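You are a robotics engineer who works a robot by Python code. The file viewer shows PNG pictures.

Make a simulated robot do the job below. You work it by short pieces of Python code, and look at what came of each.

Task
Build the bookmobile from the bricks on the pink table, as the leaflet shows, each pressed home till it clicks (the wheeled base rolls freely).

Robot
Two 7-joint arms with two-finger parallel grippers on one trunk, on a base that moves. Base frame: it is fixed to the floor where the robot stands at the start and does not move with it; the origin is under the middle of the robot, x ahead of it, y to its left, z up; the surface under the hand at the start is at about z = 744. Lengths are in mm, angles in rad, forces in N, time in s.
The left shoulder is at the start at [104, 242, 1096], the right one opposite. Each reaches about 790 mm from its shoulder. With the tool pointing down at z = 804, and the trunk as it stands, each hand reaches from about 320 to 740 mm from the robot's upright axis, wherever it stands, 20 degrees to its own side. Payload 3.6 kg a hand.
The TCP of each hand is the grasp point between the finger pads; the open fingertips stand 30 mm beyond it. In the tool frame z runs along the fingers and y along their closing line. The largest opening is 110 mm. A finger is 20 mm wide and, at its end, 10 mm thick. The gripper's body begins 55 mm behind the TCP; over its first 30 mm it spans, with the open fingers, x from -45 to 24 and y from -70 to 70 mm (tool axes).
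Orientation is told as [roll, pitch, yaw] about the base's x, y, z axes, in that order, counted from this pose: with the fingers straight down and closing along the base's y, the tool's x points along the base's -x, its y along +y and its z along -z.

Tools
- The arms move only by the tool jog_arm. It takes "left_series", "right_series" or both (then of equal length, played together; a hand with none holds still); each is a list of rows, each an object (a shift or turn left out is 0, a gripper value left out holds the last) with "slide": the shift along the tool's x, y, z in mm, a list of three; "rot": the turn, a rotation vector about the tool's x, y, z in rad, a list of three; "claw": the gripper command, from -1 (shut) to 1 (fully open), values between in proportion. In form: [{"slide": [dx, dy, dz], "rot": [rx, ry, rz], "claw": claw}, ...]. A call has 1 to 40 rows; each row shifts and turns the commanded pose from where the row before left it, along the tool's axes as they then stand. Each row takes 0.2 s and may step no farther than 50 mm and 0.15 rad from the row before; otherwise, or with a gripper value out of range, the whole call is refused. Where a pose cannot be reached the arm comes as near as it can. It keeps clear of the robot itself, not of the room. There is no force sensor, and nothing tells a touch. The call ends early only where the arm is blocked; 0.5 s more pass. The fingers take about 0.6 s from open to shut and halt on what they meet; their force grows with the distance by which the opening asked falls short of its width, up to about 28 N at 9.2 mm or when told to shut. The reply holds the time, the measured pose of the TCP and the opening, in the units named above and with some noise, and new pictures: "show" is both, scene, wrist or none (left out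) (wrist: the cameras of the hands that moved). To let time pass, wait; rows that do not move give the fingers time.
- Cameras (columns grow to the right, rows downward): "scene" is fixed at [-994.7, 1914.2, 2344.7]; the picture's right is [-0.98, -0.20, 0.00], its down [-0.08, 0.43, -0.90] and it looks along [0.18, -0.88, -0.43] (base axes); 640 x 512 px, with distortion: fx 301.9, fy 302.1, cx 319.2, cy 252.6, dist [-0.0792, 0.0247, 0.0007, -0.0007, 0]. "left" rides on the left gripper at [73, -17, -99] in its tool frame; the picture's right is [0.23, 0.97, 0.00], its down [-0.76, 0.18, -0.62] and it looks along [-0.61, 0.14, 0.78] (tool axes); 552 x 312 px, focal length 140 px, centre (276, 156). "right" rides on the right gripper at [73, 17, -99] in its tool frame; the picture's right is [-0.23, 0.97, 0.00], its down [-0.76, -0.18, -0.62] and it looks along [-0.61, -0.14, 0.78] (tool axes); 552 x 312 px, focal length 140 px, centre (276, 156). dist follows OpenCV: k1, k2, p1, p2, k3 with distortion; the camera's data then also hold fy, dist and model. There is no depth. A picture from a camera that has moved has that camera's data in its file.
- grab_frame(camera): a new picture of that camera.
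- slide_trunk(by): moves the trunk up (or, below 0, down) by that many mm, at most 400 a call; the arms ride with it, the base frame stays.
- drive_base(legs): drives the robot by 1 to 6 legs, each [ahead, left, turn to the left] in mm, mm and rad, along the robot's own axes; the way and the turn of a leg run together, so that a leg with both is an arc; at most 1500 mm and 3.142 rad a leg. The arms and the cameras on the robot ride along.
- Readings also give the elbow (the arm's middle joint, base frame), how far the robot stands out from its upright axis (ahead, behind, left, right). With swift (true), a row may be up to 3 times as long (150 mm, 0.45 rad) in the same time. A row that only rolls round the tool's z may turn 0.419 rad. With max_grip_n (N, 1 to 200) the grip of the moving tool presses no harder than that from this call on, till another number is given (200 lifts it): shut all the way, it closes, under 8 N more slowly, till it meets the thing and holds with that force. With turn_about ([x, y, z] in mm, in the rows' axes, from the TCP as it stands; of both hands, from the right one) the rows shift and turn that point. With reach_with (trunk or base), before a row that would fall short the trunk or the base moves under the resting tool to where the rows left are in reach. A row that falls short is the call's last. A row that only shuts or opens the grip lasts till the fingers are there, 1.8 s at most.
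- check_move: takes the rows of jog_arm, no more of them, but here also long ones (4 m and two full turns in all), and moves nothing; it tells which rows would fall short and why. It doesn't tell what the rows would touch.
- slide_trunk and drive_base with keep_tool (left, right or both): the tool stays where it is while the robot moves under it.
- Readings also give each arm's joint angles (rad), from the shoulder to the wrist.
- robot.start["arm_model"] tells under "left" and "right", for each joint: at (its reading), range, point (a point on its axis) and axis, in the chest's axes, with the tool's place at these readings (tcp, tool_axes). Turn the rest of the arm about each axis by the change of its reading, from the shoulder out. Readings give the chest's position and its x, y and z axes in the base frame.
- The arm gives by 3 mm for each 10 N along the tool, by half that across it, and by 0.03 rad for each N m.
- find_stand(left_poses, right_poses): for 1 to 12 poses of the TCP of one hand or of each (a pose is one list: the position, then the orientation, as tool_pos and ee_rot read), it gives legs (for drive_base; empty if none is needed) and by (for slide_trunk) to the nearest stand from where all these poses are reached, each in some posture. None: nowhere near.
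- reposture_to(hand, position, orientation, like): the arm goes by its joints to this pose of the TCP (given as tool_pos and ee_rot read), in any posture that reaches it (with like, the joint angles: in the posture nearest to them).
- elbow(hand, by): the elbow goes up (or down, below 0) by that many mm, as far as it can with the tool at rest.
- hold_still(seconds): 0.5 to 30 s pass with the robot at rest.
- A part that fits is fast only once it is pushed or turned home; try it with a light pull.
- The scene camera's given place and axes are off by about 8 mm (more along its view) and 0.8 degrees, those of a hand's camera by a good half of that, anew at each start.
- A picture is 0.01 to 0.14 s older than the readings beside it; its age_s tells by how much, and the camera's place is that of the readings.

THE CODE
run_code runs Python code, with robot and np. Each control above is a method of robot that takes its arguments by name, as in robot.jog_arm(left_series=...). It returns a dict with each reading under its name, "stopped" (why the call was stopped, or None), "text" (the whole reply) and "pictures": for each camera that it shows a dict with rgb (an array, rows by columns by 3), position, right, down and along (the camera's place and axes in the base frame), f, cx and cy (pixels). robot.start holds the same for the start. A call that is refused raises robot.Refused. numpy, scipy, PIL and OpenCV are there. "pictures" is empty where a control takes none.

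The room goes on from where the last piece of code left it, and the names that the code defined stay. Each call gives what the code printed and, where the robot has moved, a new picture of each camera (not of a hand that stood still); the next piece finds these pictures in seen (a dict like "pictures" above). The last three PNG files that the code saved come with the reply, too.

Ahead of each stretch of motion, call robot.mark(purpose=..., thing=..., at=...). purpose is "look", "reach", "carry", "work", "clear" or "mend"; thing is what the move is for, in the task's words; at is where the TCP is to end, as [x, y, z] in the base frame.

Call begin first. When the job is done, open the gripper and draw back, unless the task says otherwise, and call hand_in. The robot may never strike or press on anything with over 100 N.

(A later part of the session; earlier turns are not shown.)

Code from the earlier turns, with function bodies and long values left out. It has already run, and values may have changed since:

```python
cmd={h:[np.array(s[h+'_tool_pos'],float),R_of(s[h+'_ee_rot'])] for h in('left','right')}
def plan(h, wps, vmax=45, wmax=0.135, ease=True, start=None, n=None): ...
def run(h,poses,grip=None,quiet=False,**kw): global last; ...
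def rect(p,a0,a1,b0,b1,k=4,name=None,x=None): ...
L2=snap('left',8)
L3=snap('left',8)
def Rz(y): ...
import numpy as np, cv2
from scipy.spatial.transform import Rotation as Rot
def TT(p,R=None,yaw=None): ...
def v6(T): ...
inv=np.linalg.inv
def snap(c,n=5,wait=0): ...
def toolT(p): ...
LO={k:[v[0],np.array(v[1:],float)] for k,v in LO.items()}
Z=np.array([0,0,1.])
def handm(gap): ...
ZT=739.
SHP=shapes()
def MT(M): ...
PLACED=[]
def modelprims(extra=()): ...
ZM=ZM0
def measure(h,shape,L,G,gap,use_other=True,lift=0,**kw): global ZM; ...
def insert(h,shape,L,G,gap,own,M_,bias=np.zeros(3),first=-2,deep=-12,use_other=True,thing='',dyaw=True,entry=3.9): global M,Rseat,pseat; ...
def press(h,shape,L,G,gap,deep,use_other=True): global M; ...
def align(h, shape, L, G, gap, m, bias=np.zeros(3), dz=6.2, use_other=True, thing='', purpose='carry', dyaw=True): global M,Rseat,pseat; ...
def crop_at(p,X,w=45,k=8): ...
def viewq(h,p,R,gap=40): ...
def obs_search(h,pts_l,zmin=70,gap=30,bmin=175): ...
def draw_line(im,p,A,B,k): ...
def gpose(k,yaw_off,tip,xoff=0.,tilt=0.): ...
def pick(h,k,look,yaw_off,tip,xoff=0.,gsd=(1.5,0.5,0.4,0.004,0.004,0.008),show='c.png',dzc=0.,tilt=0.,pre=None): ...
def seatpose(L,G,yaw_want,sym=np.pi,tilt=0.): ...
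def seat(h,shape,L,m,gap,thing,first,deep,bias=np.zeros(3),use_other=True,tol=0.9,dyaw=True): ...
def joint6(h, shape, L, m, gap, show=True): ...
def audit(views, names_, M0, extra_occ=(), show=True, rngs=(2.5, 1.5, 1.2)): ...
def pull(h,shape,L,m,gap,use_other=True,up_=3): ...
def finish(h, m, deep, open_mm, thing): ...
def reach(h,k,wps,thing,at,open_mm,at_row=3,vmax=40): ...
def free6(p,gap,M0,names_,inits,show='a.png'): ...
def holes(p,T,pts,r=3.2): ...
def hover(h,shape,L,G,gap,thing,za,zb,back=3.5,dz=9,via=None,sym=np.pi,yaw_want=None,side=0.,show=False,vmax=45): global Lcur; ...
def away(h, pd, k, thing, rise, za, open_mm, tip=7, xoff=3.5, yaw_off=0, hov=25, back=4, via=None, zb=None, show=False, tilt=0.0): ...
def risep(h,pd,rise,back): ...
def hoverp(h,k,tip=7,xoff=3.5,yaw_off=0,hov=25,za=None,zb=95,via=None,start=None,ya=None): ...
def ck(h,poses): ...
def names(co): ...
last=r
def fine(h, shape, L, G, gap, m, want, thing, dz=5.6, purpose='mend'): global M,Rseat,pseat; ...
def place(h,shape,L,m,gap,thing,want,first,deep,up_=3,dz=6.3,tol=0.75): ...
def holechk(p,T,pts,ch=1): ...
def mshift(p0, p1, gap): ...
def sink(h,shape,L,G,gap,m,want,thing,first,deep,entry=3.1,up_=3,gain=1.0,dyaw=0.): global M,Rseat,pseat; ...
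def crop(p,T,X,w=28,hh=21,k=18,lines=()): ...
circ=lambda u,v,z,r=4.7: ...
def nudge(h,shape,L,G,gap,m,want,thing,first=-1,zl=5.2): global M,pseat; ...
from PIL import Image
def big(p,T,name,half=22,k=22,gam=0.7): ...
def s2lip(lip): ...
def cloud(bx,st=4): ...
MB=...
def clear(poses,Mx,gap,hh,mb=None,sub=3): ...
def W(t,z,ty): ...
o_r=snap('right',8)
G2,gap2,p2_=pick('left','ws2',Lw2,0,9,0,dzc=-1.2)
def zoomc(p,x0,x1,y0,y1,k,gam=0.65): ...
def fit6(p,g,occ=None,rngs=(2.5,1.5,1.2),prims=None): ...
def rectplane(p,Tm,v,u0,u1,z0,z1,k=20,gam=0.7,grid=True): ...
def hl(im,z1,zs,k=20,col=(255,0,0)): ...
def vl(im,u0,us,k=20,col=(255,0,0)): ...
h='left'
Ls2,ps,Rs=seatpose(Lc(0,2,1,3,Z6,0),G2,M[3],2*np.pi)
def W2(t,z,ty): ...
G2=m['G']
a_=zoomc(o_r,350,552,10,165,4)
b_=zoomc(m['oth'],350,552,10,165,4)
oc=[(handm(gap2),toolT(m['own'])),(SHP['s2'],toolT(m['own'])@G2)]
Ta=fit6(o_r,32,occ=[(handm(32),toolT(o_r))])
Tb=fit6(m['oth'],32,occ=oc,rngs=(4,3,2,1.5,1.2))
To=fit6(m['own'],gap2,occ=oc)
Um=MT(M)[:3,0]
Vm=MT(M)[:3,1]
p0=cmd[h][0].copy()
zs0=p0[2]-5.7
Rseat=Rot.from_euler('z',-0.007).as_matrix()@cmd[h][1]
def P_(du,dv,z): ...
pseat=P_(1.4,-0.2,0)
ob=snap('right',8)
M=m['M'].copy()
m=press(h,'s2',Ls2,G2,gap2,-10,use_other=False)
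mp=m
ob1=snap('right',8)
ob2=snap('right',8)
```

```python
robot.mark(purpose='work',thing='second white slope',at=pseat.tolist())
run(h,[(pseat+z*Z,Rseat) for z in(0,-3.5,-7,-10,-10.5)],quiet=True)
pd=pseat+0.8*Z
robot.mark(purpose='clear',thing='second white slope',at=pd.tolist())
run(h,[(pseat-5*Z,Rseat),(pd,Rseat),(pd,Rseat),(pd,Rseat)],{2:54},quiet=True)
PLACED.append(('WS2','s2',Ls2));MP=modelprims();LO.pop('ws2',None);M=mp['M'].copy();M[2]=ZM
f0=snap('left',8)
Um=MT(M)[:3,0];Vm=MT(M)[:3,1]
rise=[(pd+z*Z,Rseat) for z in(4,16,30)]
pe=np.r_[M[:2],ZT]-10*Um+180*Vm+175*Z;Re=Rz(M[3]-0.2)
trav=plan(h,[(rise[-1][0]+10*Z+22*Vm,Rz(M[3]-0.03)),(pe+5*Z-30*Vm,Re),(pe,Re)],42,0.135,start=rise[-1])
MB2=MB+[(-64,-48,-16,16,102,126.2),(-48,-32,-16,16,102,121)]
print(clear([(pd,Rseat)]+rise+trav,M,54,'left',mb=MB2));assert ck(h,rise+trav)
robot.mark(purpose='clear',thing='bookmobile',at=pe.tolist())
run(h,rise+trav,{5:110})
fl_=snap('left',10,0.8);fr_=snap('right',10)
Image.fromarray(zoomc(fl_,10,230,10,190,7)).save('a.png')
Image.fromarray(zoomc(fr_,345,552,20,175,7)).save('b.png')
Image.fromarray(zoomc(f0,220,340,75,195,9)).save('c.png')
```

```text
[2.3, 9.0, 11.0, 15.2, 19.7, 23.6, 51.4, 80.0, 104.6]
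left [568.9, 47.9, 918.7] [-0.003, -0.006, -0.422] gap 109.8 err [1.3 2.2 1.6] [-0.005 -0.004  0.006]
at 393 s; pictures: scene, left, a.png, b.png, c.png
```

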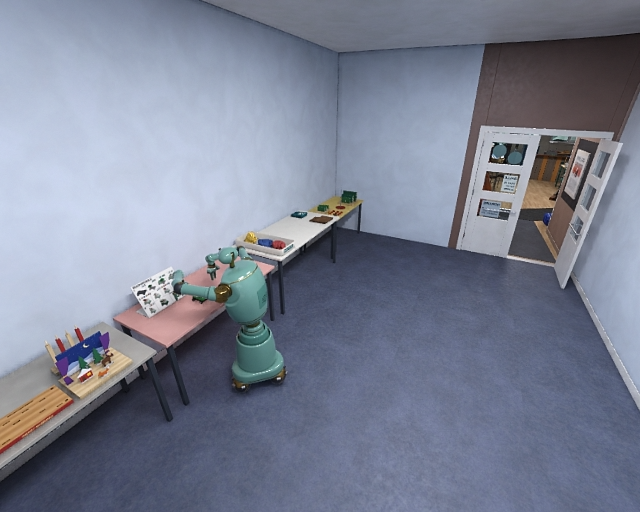

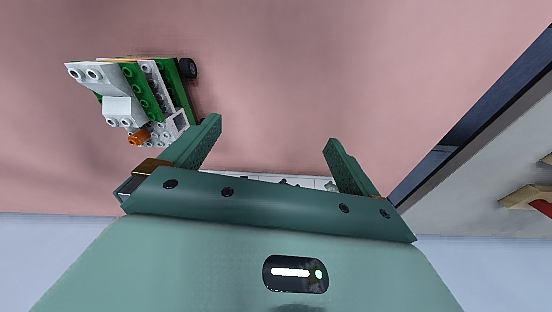

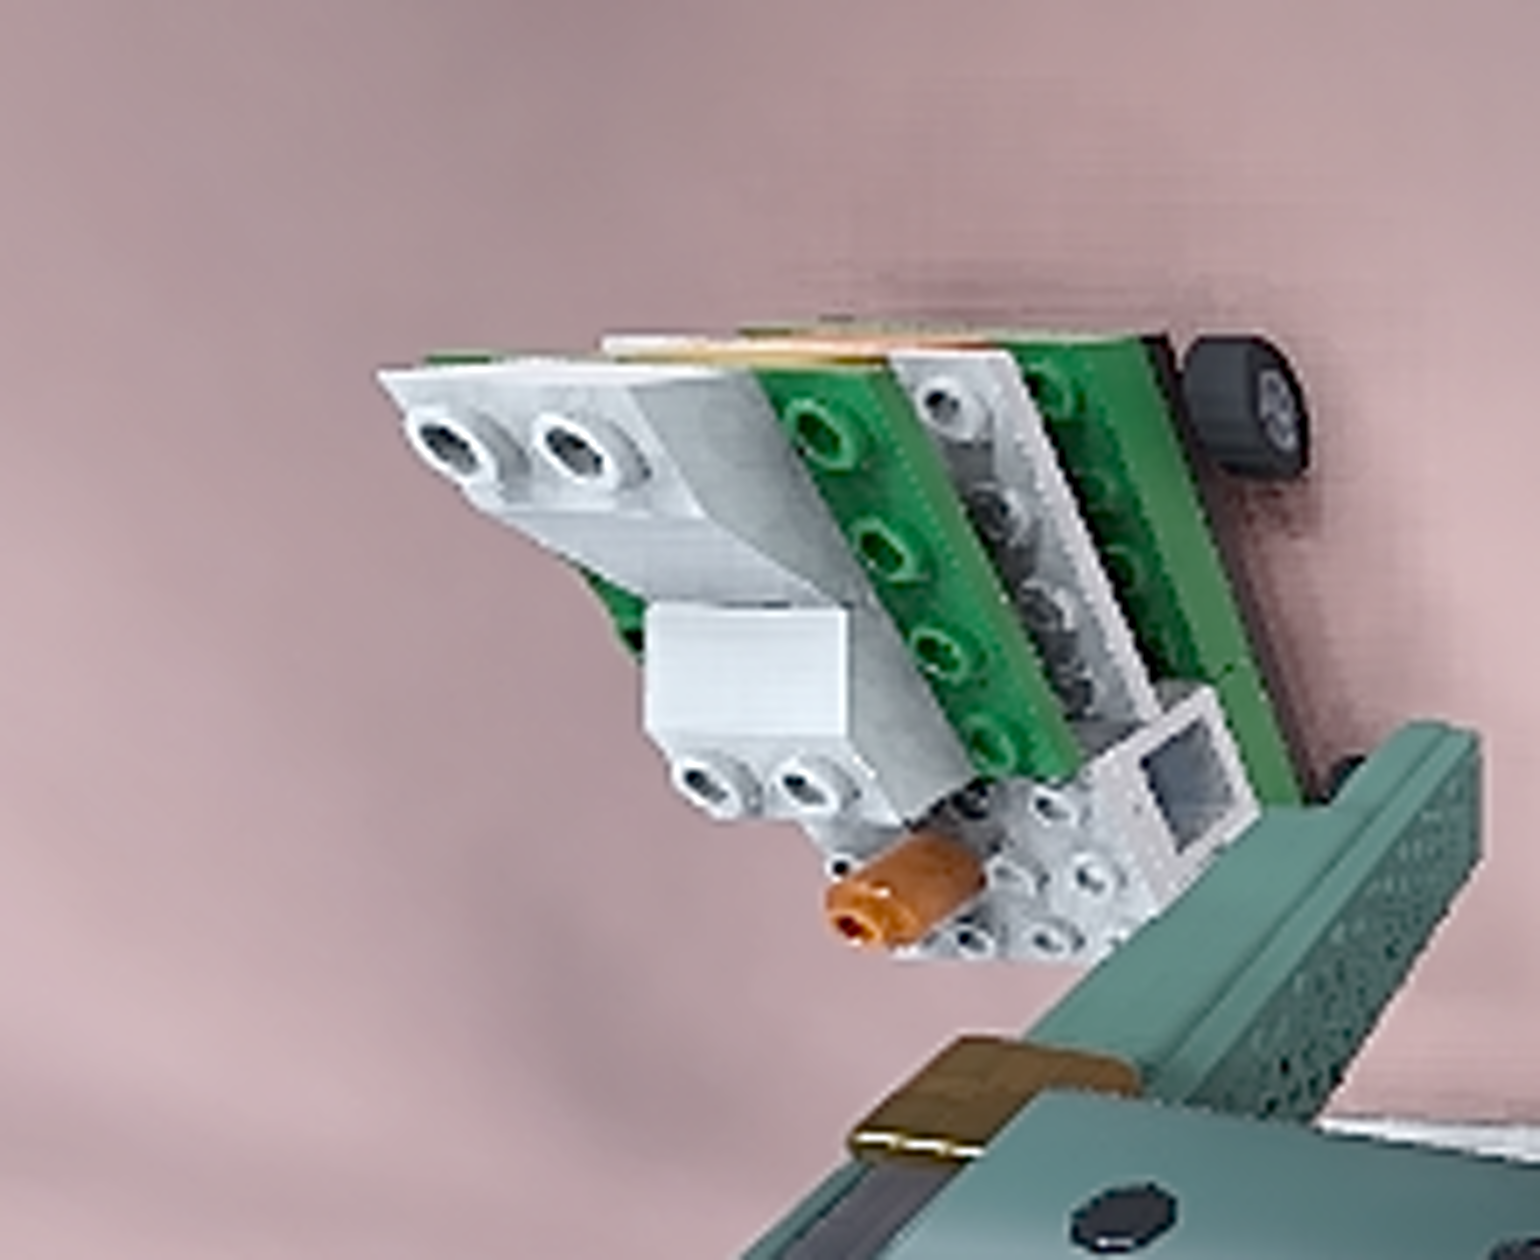

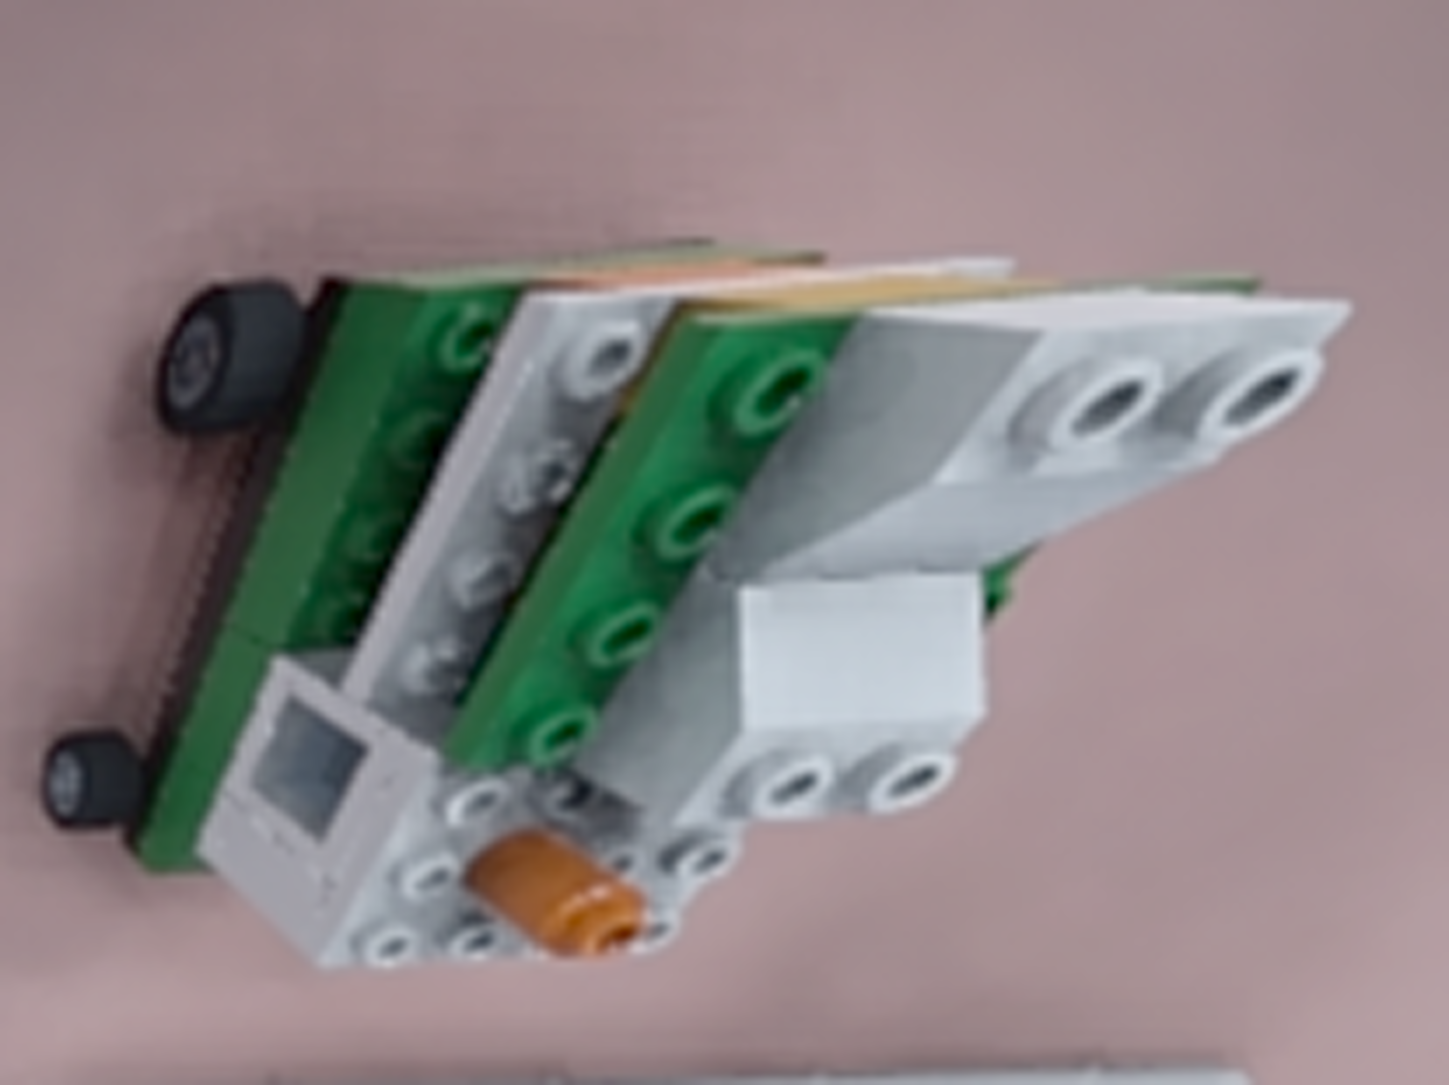

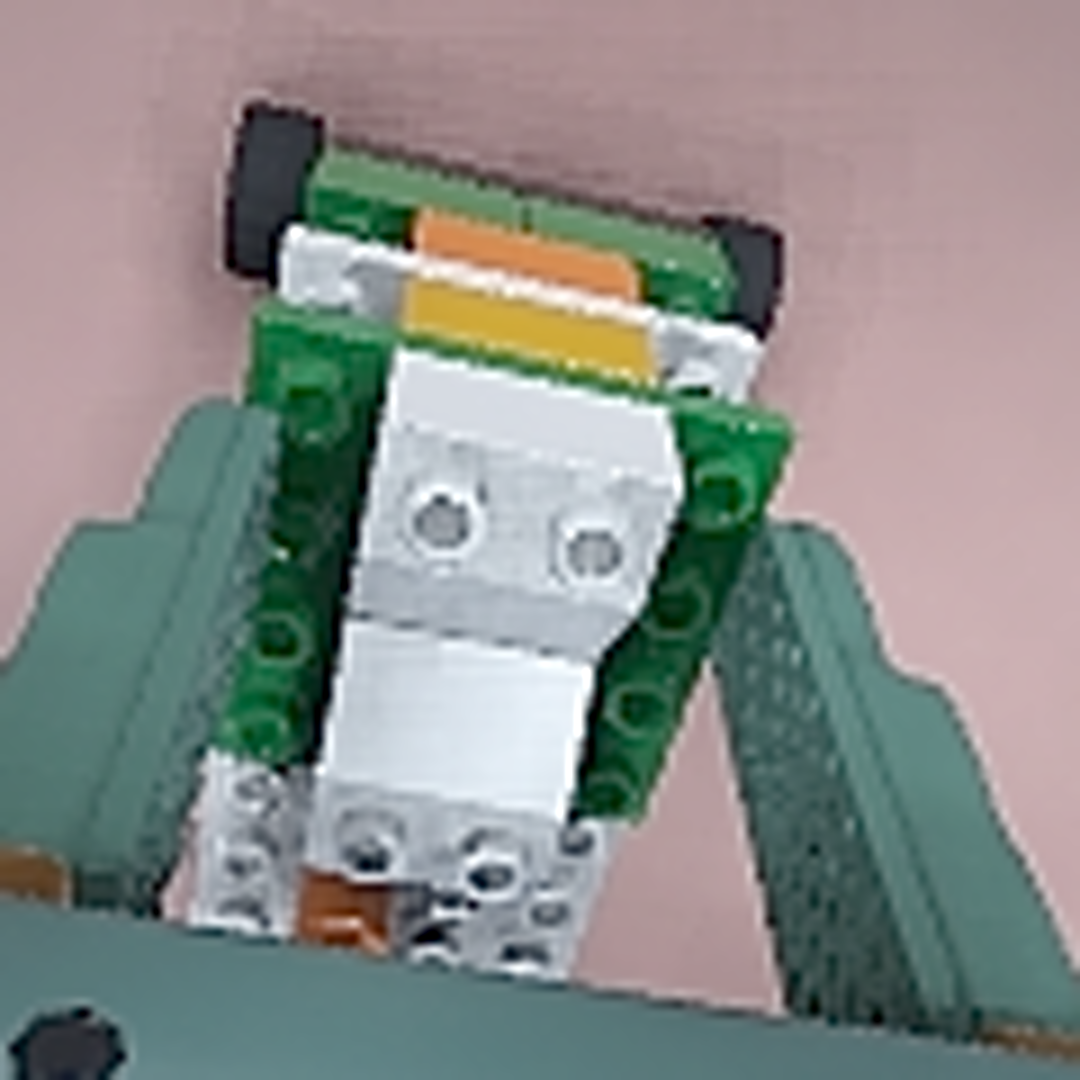

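```python
for p_ in(fl_,fr_): p_['t']=1
gl,gr=last['left_finger_gap'],last['right_finger_gap']
for nm in(['WS2'],['WS1','WS2','RND'],['P2'],['P3']):
    x=audit([(fl_,gl),(fr_,gr)],nm,M,show=(len(nm)==3));print('  ',x[:12].round(3))
im=np.vstack([rect(L2,0,420,180,285,k=3.7),rect(L3,0,420,90,190,k=3.7)])
Image.fromarray(im).save('c.png')
```

```text
WS2 [-0.128 -0.064  0.242  0.003  0.003 -0.003]
   [ 2.206 -1.616 -0.055  0.006 -0.011  0.017  0.358  0.747 -0.839 -0.01   0.002  0.001]
RND [ 0.019  0.032  0.036  0.003 -0.004  0.   ]
WS1 [ 0.043 -0.03   0.449 -0.002  0.014 -0.   ]
WS2 [-0.12  -0.036  0.506  0.003  0.004 -0.003]
   [ 2.3   -1.946 -0.546  0.006 -0.013  0.017  0.512  1.228 -1.506 -0.011  0.001  0.   ]
P2 [-0.147 -0.045 -0.535 -0.008  0.004 -0.   ]
   [ 2.114 -1.436  0.224  0.006 -0.011  0.016  0.31   0.535 -0.558 -0.01   0.002  0.   ]
P3 [ 0.046 -0.007 -0.132 -0.004 -0.005 -0.   ]
   [ 2.116 -1.498  0.033  0.008 -0.01   0.018  0.304  0.594 -0.656 -0.01   0.002 -0.   ]
at 393 s; pictures: a.png, b.png, c.png
```

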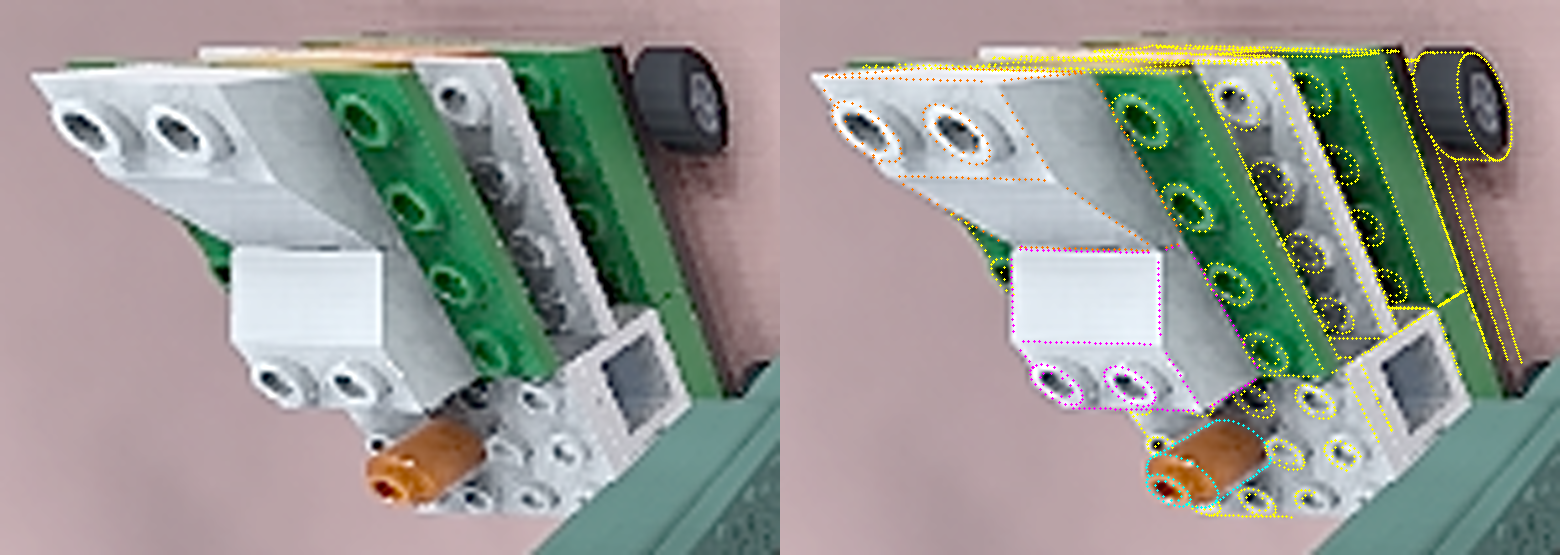

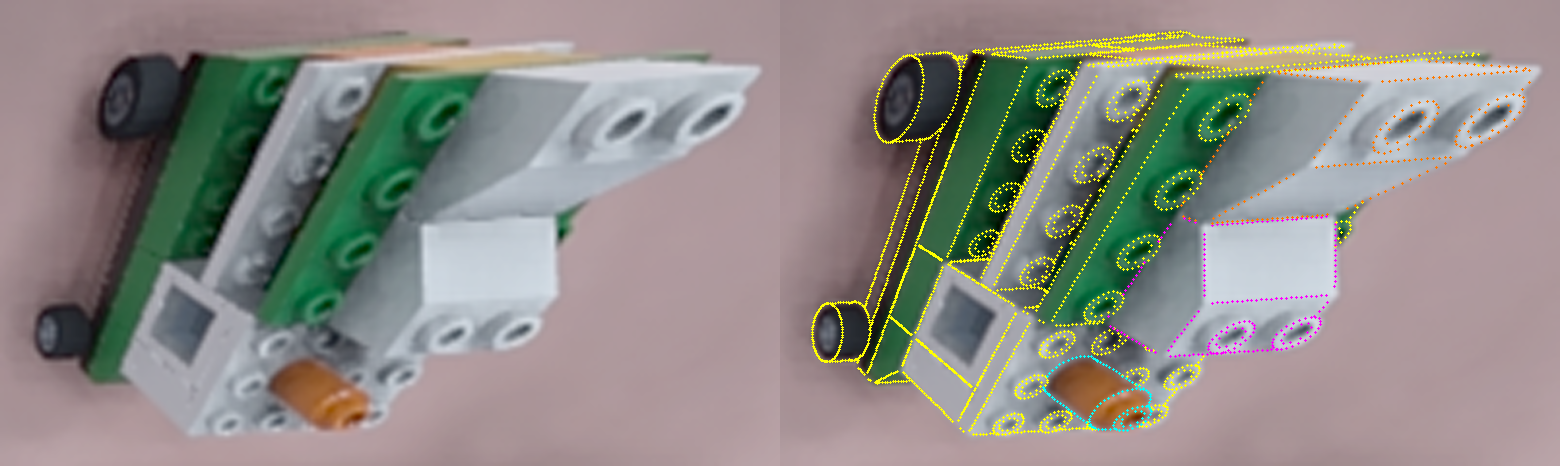

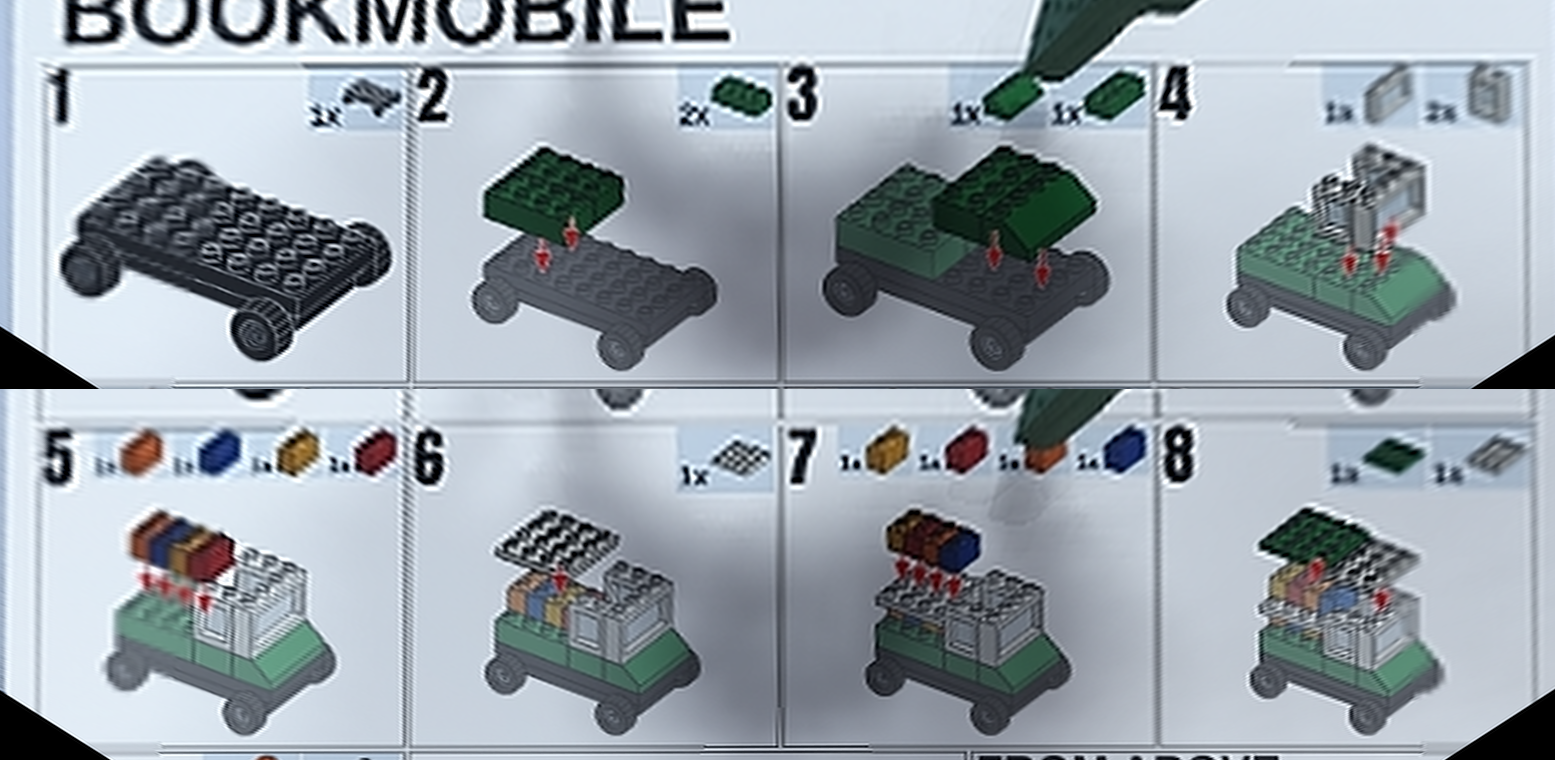

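```python
h='right'
pe=cmd[h][0]-45*Vm+30*Z
poses=plan(h,[(pe,cmd[h][1])],30);assert ck(h,poses)
robot.mark(purpose='clear',thing='bookmobile',at=pe.tolist())
run(h,poses,{0:110})
e1=snap('left',8,1.5);e2=snap('right',8)
d=np.abs(e1['rgb'][40:150,50:200].astype(float)-fl_['rgb'][40:150,50:200]).mean();print('picture change over the model',round(d,2))
Image.fromarray(np.hstack([zoomc(fl_,40,230,30,170,4),zoomc(e1,40,230,30,170,4)])).save('a.png')
s=snap('scene',6);Image.fromarray(zoomc(s,105,290,235,360,8,gam=0.9)).save('b.png')
```

```text
right [468.0, -356.4, 931.9] [0.004, 0.0, -0.08] gap 109.8 err [ 0.4  1.  -0.2] [ 0.004 -0.     0.002]
picture change over the model 10.03
at 394 s; pictures: scene, right, a.png, b.png
```

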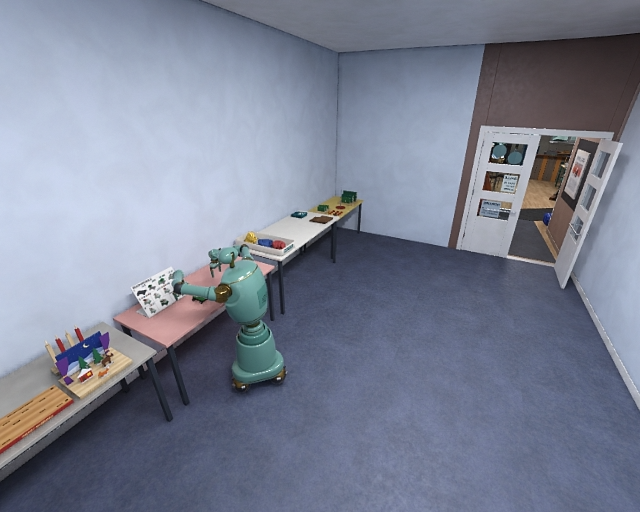

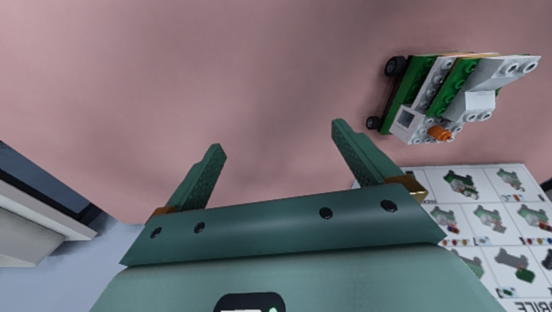

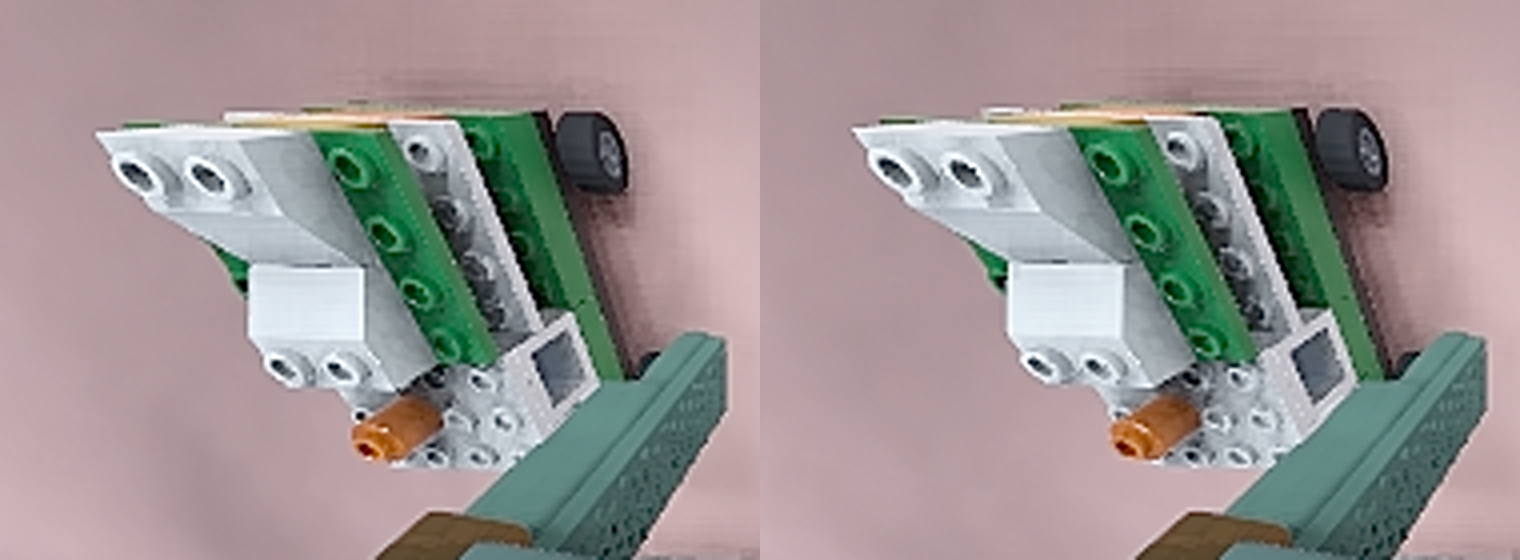

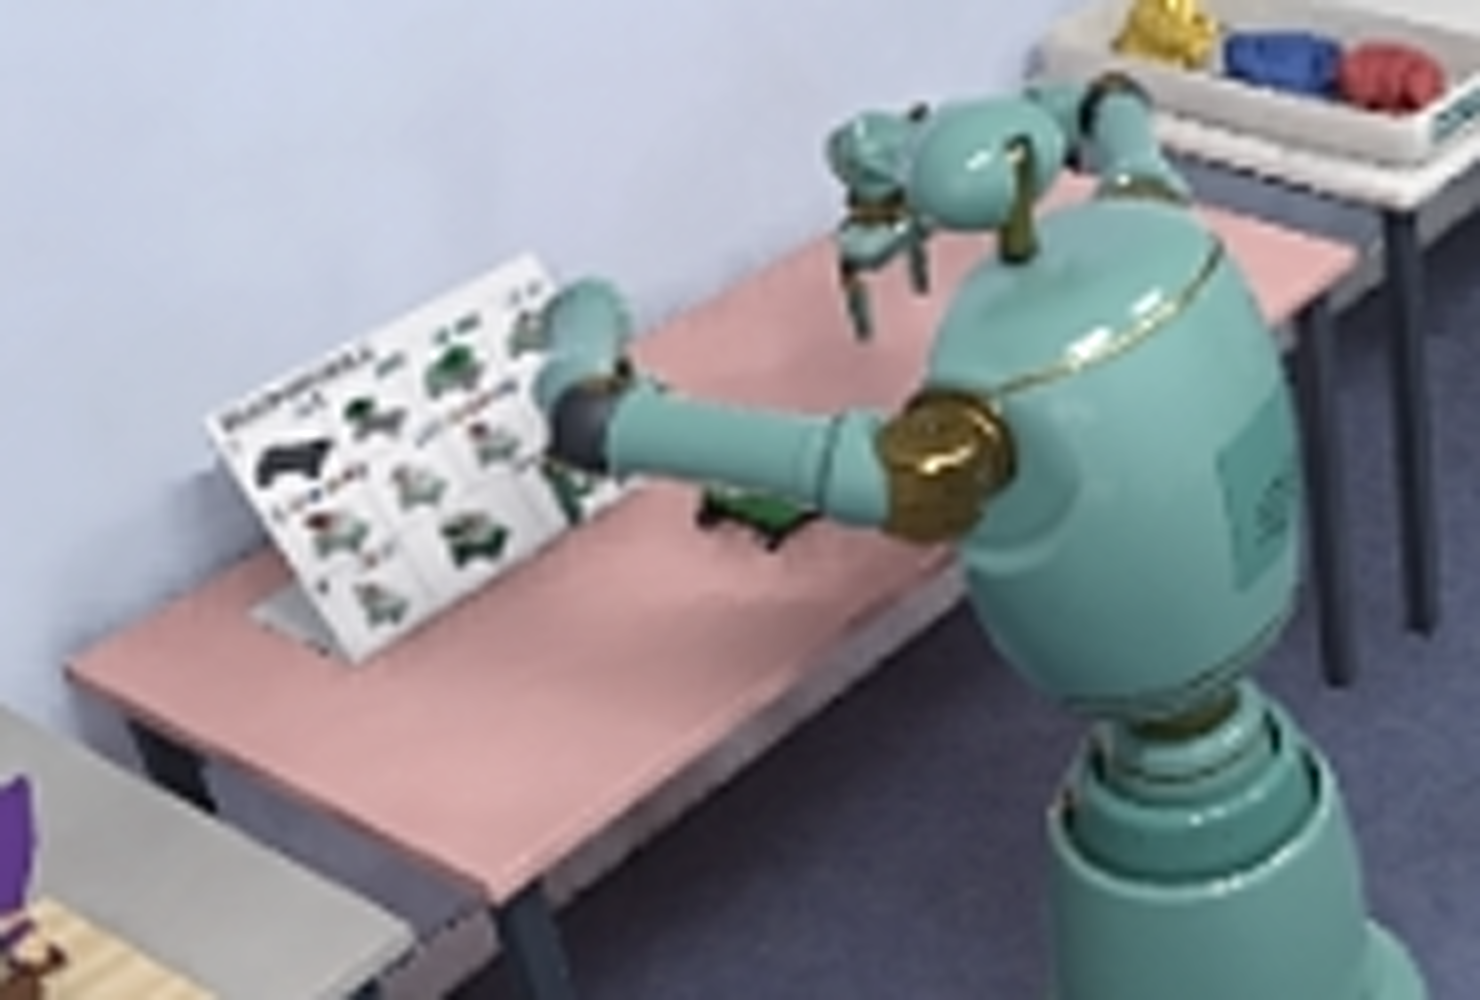

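```python
print('camera moved',(e1['position']-fl_['position']).round(2),(e1['along']-fl_['along']).round(4))
robot.hold_still(seconds=3)
e3=snap('left',8);e4=snap('right',8)
print('camera moved',(e3['position']-e1['position']).round(2),(e4['position']-e2['position']).round(2))
def sh(a,b,box):
    x0,x1,y0,y1=box;g=lambda p:cv2.cvtColor(p['rgb'][y0:y1,x0:x1],cv2.COLOR_RGB2GRAY).astype(np.float32)
    return np.round(cv2.phaseCorrelate(g(a),g(b),cv2.createHanningWindow((x1-x0,y1-y0),cv2.CV_32F))[0],2)
print('model shift px: left',sh(e1,e3,(50,200,40,150)),'right',sh(e2,e4,(370,550,40,160)))
print('earlier: model',sh(fl_,e1,(50,200,40,150)),'table edge',sh(fl_,e1,(440,550,30,230)))
```

```text
camera moved [-0.7  0.9 -0.2] [0.0003 0.0007 0.0001]
camera moved [ 0.  -0.1  0. ] [ 0.2  0.3 -0.3]
model shift px: left [0.09 0.03] right [0.64 0.06]
earlier: model [-0.43 -0.82] table edge [-0.76 -0.22]
at 397 s; pictures: scene
```

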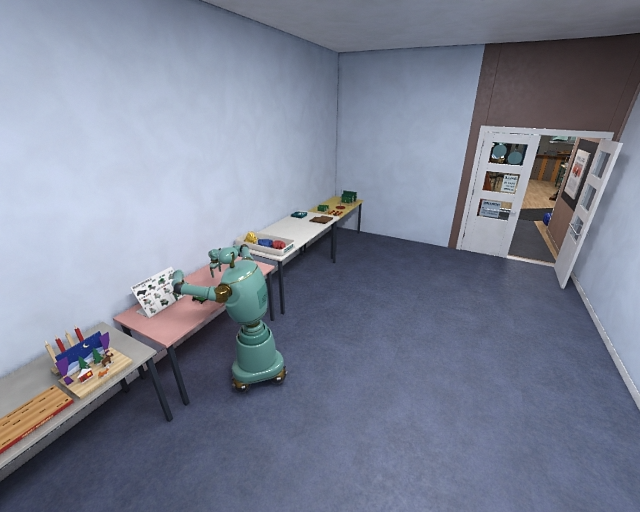

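Request:
hand_in()

```text
Handed in.
```

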